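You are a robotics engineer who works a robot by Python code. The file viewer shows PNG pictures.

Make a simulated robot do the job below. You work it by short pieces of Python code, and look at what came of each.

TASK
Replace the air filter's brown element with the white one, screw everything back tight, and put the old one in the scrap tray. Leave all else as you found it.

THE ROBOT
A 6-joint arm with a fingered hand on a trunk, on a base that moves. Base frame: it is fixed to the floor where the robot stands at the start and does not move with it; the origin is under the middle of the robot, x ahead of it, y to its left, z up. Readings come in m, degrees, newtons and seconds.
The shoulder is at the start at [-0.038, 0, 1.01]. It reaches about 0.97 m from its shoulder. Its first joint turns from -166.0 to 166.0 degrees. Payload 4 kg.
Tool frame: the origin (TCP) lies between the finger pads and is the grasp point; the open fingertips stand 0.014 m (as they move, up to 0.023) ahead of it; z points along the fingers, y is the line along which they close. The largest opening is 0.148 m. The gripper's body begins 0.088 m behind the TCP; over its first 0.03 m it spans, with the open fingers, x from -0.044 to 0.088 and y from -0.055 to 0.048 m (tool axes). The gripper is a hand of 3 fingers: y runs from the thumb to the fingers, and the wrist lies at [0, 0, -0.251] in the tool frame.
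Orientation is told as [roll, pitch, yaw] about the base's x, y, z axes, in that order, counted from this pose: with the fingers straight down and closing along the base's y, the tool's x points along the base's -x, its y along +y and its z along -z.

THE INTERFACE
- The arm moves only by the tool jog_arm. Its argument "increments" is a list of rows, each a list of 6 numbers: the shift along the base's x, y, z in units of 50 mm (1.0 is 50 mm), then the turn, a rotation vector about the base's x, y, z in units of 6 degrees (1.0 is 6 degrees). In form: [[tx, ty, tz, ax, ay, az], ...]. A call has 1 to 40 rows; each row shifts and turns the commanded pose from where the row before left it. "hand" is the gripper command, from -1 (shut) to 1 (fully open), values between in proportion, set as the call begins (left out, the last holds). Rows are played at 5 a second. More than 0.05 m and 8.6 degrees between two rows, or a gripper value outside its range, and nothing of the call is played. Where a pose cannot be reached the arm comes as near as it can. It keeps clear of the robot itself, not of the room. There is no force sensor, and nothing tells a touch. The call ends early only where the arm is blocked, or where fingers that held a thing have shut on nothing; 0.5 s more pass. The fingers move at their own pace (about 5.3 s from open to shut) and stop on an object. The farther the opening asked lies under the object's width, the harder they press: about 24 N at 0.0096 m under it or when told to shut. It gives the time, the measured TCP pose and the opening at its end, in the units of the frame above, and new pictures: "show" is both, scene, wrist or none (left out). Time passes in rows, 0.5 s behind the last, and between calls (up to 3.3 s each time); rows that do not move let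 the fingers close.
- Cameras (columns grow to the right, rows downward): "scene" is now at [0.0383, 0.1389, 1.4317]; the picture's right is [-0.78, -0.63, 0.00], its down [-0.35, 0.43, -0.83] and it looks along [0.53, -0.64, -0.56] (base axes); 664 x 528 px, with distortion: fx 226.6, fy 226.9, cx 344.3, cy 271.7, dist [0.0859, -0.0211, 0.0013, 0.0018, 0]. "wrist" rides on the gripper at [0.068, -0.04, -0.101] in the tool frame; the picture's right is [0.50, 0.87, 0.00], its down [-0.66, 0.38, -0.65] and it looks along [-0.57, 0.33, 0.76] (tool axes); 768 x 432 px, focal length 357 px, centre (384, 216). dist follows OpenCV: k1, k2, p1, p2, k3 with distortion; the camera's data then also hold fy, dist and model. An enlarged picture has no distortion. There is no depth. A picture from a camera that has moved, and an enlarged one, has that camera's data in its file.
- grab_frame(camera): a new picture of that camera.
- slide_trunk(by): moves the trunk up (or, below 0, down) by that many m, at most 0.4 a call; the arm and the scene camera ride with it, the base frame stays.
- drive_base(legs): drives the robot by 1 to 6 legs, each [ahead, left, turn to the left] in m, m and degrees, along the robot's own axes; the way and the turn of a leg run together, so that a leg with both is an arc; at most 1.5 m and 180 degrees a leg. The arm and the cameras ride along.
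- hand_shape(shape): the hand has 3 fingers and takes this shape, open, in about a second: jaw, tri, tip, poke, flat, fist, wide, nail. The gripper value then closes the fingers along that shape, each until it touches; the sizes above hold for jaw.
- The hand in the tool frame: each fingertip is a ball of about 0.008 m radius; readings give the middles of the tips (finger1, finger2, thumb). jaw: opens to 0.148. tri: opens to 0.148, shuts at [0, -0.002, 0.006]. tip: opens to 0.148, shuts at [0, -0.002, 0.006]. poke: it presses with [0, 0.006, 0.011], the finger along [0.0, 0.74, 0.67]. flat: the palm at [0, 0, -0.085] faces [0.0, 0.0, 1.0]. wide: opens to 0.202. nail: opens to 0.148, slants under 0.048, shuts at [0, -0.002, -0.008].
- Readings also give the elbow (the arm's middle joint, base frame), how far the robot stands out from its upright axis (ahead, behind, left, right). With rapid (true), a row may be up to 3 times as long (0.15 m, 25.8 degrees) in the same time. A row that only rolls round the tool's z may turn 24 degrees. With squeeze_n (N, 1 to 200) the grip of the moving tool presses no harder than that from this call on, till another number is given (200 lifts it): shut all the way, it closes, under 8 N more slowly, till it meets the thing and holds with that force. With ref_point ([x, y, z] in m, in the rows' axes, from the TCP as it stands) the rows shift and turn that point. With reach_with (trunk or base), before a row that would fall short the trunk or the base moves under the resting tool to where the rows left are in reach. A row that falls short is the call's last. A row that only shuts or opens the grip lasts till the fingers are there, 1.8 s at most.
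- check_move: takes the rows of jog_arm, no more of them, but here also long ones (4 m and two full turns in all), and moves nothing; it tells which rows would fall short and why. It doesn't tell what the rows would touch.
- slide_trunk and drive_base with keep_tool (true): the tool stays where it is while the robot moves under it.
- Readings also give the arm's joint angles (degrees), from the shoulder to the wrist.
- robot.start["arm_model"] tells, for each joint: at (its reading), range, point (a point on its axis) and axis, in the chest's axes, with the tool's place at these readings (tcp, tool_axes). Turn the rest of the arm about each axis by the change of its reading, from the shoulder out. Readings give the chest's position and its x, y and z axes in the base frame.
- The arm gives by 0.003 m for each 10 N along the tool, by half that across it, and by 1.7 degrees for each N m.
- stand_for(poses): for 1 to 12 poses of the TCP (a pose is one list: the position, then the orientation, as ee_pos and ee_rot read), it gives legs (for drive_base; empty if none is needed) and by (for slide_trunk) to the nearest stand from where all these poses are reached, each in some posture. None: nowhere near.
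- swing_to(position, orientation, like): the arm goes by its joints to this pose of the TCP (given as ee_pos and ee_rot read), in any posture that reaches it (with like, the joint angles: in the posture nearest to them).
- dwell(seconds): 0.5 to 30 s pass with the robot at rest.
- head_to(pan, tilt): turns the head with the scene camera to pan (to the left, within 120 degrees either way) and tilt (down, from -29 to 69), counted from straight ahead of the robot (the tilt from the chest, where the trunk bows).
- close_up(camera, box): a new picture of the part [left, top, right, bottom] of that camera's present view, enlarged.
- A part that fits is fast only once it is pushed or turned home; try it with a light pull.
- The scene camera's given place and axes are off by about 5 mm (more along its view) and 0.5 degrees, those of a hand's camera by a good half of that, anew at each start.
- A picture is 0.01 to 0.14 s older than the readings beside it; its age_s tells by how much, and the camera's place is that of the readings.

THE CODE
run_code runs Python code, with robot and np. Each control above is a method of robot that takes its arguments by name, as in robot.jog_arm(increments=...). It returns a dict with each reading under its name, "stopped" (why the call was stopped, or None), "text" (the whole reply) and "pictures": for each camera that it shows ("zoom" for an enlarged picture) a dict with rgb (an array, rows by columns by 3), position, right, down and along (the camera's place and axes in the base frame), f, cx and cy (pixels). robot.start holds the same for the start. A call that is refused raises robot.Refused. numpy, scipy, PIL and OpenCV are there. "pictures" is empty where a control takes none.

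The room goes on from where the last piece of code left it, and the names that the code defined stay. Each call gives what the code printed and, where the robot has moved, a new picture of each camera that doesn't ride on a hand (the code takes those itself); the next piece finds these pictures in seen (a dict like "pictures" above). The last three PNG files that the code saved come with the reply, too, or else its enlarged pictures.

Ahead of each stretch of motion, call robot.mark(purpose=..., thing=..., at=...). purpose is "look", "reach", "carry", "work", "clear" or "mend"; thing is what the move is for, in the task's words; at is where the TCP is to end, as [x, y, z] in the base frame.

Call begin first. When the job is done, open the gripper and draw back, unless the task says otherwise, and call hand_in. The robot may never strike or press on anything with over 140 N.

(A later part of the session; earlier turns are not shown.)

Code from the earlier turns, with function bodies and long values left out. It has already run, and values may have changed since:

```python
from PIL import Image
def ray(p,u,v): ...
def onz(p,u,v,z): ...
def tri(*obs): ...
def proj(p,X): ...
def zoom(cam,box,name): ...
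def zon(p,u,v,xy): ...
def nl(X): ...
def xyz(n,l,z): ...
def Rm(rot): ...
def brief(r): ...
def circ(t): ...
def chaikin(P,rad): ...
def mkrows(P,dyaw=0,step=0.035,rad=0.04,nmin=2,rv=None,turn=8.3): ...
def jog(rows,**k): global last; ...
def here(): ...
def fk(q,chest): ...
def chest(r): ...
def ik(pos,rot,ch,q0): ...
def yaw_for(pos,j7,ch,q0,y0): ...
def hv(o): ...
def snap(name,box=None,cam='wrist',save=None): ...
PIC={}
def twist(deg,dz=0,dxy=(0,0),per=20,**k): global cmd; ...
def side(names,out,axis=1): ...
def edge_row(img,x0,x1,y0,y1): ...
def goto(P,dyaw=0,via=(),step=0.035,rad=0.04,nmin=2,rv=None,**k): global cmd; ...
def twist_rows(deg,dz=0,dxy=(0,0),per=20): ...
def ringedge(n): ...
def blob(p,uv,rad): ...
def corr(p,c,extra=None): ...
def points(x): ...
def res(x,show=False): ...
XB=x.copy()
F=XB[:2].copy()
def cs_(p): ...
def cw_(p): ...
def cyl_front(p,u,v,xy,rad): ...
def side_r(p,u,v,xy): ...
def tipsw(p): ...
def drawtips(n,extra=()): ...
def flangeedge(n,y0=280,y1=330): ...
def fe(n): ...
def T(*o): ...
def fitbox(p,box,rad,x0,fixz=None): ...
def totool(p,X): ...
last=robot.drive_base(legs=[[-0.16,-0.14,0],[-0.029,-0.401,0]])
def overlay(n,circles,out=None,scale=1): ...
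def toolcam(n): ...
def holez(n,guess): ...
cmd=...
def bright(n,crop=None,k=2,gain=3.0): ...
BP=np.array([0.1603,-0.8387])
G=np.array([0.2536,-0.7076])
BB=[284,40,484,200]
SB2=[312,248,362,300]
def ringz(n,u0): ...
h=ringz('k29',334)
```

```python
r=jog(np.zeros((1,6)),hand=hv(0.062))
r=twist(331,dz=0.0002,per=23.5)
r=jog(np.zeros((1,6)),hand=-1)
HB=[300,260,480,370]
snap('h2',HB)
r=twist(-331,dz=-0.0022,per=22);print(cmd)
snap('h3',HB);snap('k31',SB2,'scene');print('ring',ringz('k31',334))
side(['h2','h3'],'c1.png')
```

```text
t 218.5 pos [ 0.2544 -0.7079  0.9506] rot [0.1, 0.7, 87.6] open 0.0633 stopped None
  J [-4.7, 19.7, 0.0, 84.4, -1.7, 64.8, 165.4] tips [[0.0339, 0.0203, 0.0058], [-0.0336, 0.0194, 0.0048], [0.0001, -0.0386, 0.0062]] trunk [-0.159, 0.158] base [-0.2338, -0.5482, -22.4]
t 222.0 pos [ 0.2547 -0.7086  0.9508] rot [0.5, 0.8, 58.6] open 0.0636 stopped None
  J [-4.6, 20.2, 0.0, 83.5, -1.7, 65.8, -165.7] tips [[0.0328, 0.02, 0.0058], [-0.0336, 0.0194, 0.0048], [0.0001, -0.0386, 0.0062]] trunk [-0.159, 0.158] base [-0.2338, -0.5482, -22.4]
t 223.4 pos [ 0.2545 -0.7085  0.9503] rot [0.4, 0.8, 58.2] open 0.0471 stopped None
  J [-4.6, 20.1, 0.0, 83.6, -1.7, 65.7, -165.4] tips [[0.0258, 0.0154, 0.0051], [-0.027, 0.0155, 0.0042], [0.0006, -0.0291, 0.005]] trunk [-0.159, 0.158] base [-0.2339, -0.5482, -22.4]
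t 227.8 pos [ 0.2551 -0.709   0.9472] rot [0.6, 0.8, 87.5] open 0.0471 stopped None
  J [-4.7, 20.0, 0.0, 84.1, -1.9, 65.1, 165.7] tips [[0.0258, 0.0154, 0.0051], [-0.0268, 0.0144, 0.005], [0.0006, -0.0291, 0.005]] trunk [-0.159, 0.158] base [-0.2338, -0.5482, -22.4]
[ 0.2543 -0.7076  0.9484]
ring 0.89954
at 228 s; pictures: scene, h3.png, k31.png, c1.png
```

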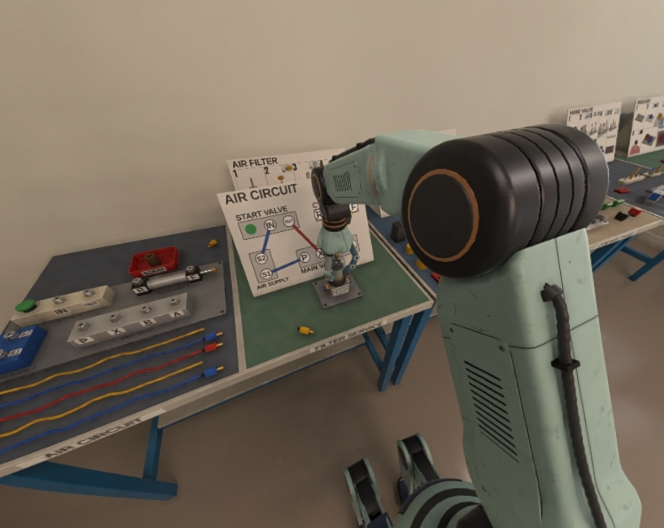

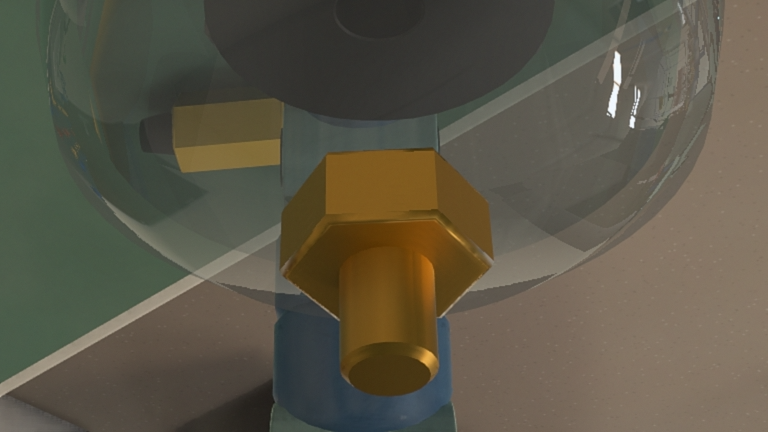

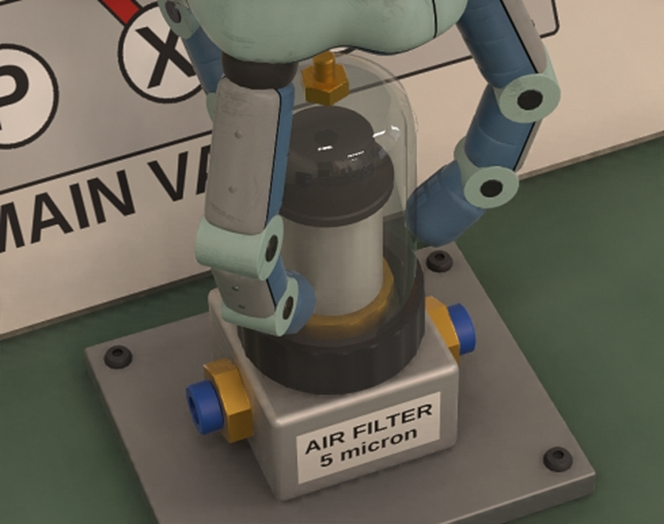

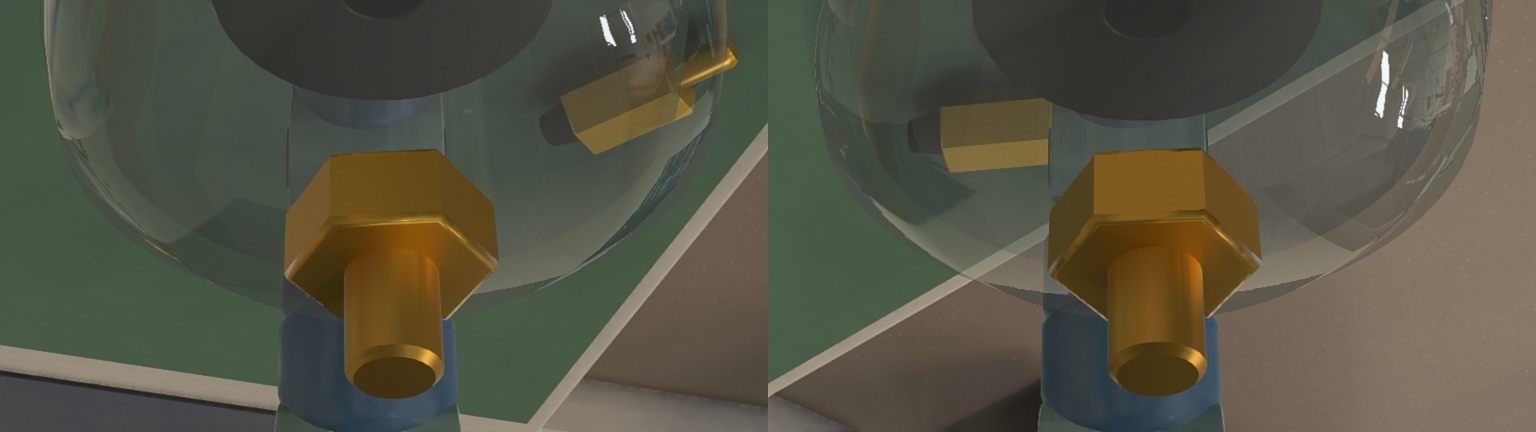

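```python
r=jog(np.zeros((1,6)),hand=hv(0.062))
r=twist(200,per=23.5)
r=jog(np.zeros((1,6)),hand=-1)
snap('h4',HB)
r=twist(-95,dz=-0.0006,per=11);print(cmd)
snap('h5',HB);snap('k32',SB2,'scene');print('ring',ringz('k32',334))
side(['h4','h5'],'c1.png')
```

```text
t 229.7 pos [ 0.2552 -0.7087  0.9473] rot [0.6, 0.8, 87.6] open 0.063 stopped None
  J [-4.7, 20.0, 0.0, 84.1, -1.9, 65.1, 165.6] tips [[0.0339, 0.0198, 0.0063], [-0.0342, 0.019, 0.0064], [-0.0003, -0.0385, 0.0053]] trunk [-0.159, 0.158] base [-0.2338, -0.5482, -22.4]
t 232.1 pos [ 0.2552 -0.7084  0.9473] rot [0.5, 0.7, -72.5] open 0.063 stopped None
  J [-3.9, 19.9, 0.0, 84.3, 0.1, 64.8, -36.1] tips [[0.0339, 0.0198, 0.0063], [-0.0342, 0.019, 0.0064], [-0.0003, -0.0385, 0.0053]] trunk [-0.159, 0.158] base [-0.2338, -0.5482, -22.4]
t 233.5 pos [ 0.2542 -0.7087  0.9466] rot [0.4, 0.8, -72.6] open 0.0484 stopped None
  J [-3.9, 19.9, 0.0, 84.3, 0.1, 64.7, -35.9] tips [[0.0266, 0.015, 0.0051], [-0.0255, 0.0149, 0.0048], [0.0004, -0.0313, 0.005]] trunk [-0.159, 0.158] base [-0.2338, -0.5482, -22.4]
t 236.0 pos [ 0.2563 -0.708   0.9449] rot [0.2, 0.5, -166.1] open 0.0459 stopped None
  J [-4.4, 19.7, 0.0, 84.9, -0.9, 63.8, 58.5] tips [[0.0265, 0.0032, 0.004], [-0.0187, 0.0244, 0.0039], [-0.0004, -0.03, 0.0054]] trunk [-0.159, 0.158] base [-0.2337, -0.5481, -22.4]
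[ 0.2543 -0.7076  0.9478]
ring 0.89915
at 236 s; pictures: scene, h5.png, k32.png, c1.png
```

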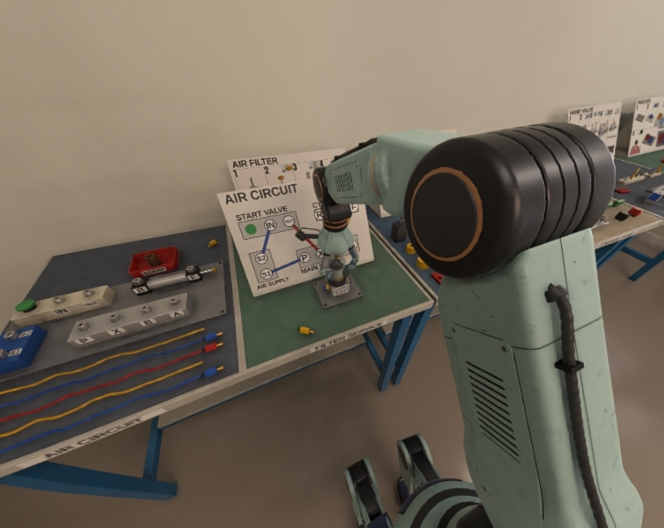

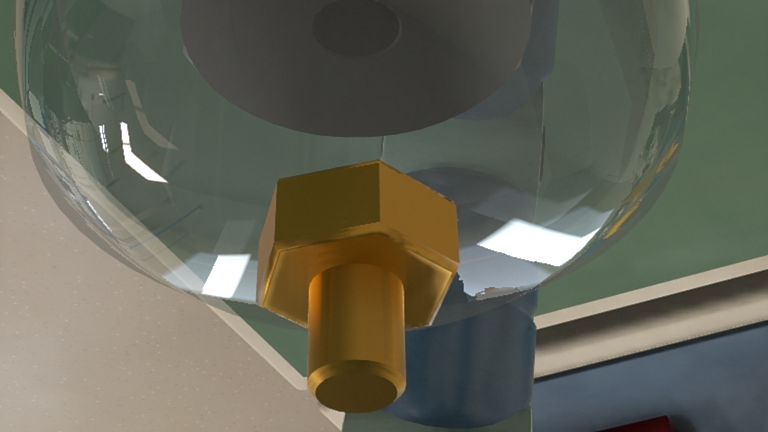

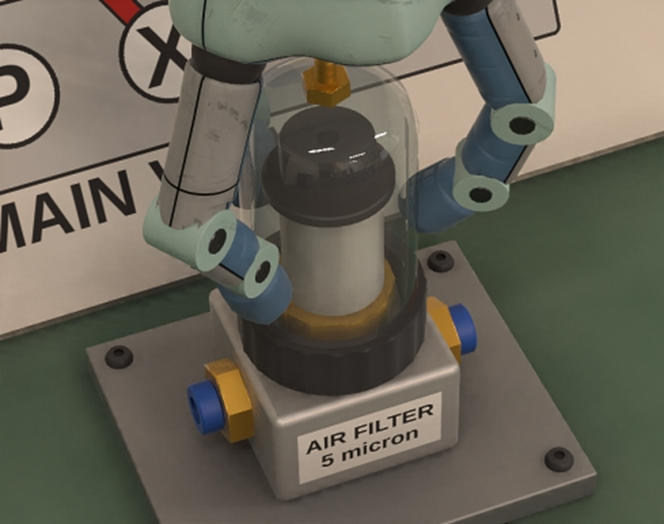

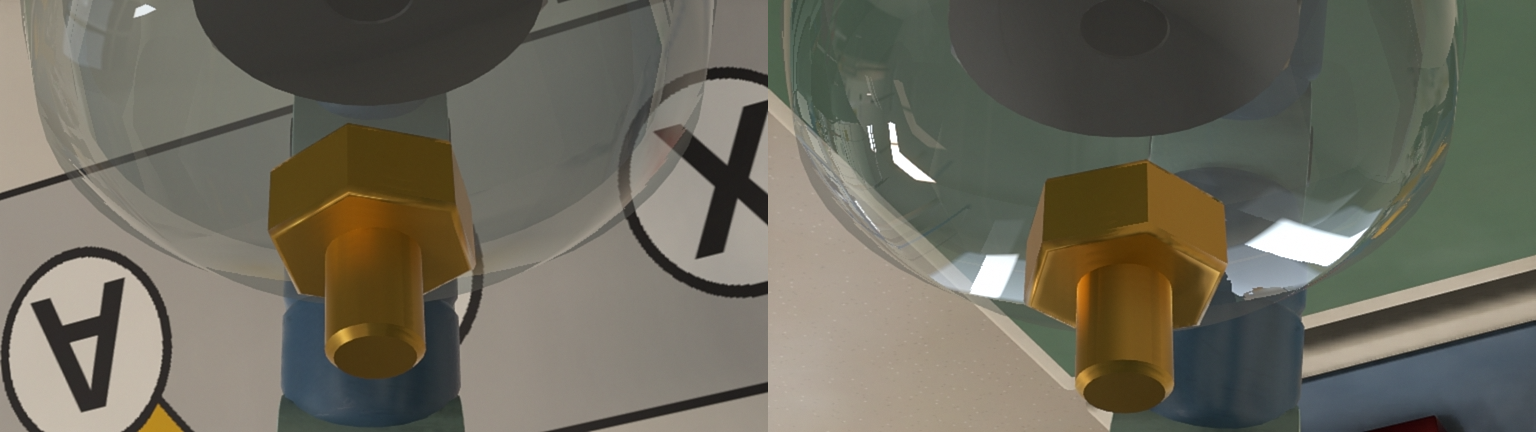

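```python
PE=xyz(0.33,-0.66,1.10)
robot.mark(purpose='clear',thing="air filter's bowl",at=PE.tolist())
r=jog(np.zeros((1,6)),hand=hv(0.075))
r=goto(PE,via=[np.r_[cmd[:2],1.085]],step=0.03,rad=0.035,hand=1)
snap('f1',SB2,'scene');print('ring',ringz('f1',334),'orig',ringz('sb0',326))
snap('f2',[100,225,230,310],'scene');snap('f3',[215,160,445,380],'scene');
```

```text
t 237.2 pos [ 0.2556 -0.7077  0.9471] rot [0.3, 0.6, -167.5] open 0.0754 stopped None
  J [-4.4, 19.5, 0.0, 85.1, -0.8, 63.7, 59.9] tips [[0.0403, 0.0233, 0.0062], [-0.0387, 0.0228, 0.0057], [-0.0002, -0.0458, 0.0056]] trunk [-0.159, 0.158] base [-0.2338, -0.5482, -22.4]
t 240.2 pos [ 0.0872 -0.733   1.0999] rot [0.3, 0.7, -167.5] open 0.1475 stopped None
  J [8.5, -7.6, 0.0, 98.0, 2.0, 77.8, 46.5] tips [[0.0711, 0.0405, 0.0057], [-0.0712, 0.041, 0.0065], [0.0, -0.0817, 0.0061]] trunk [-0.159, 0.158] base [-0.2338, -0.5482, -22.4]
ring 0.89923 orig 0.89932
at 240 s; pictures: scene, f1.png, f2.png, f3.png
```

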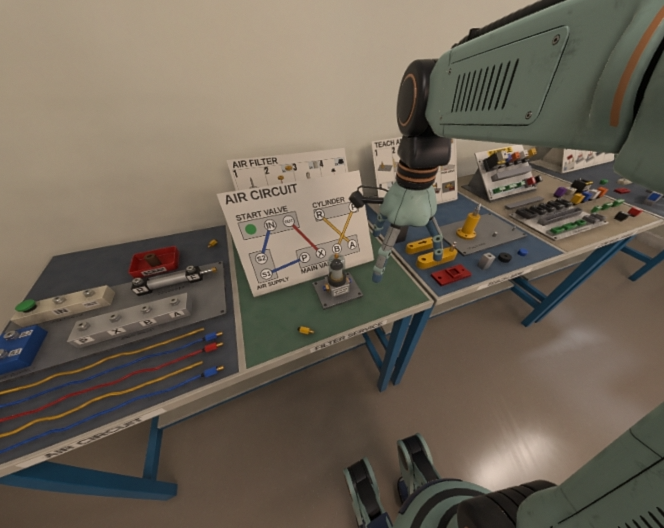

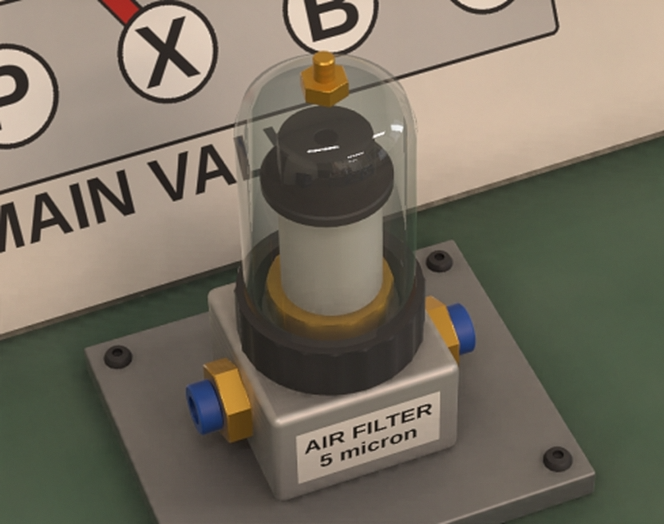

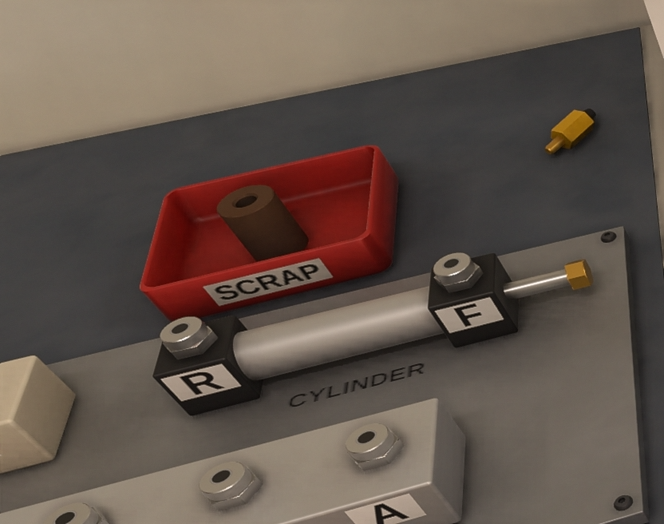

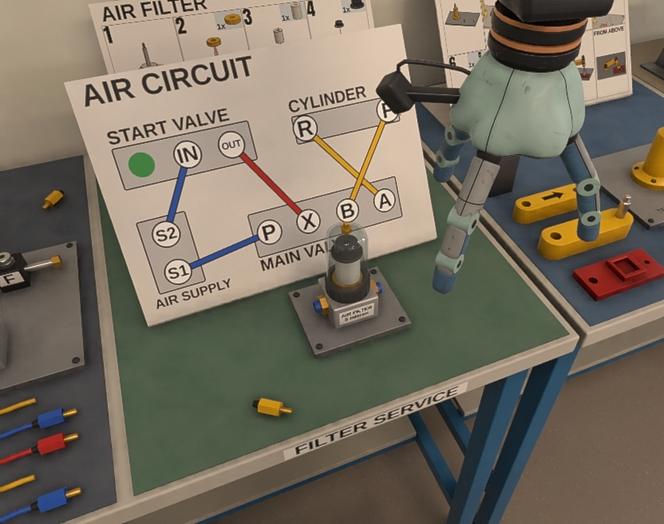

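Request:
hand_in()

```text
Handed in.
```

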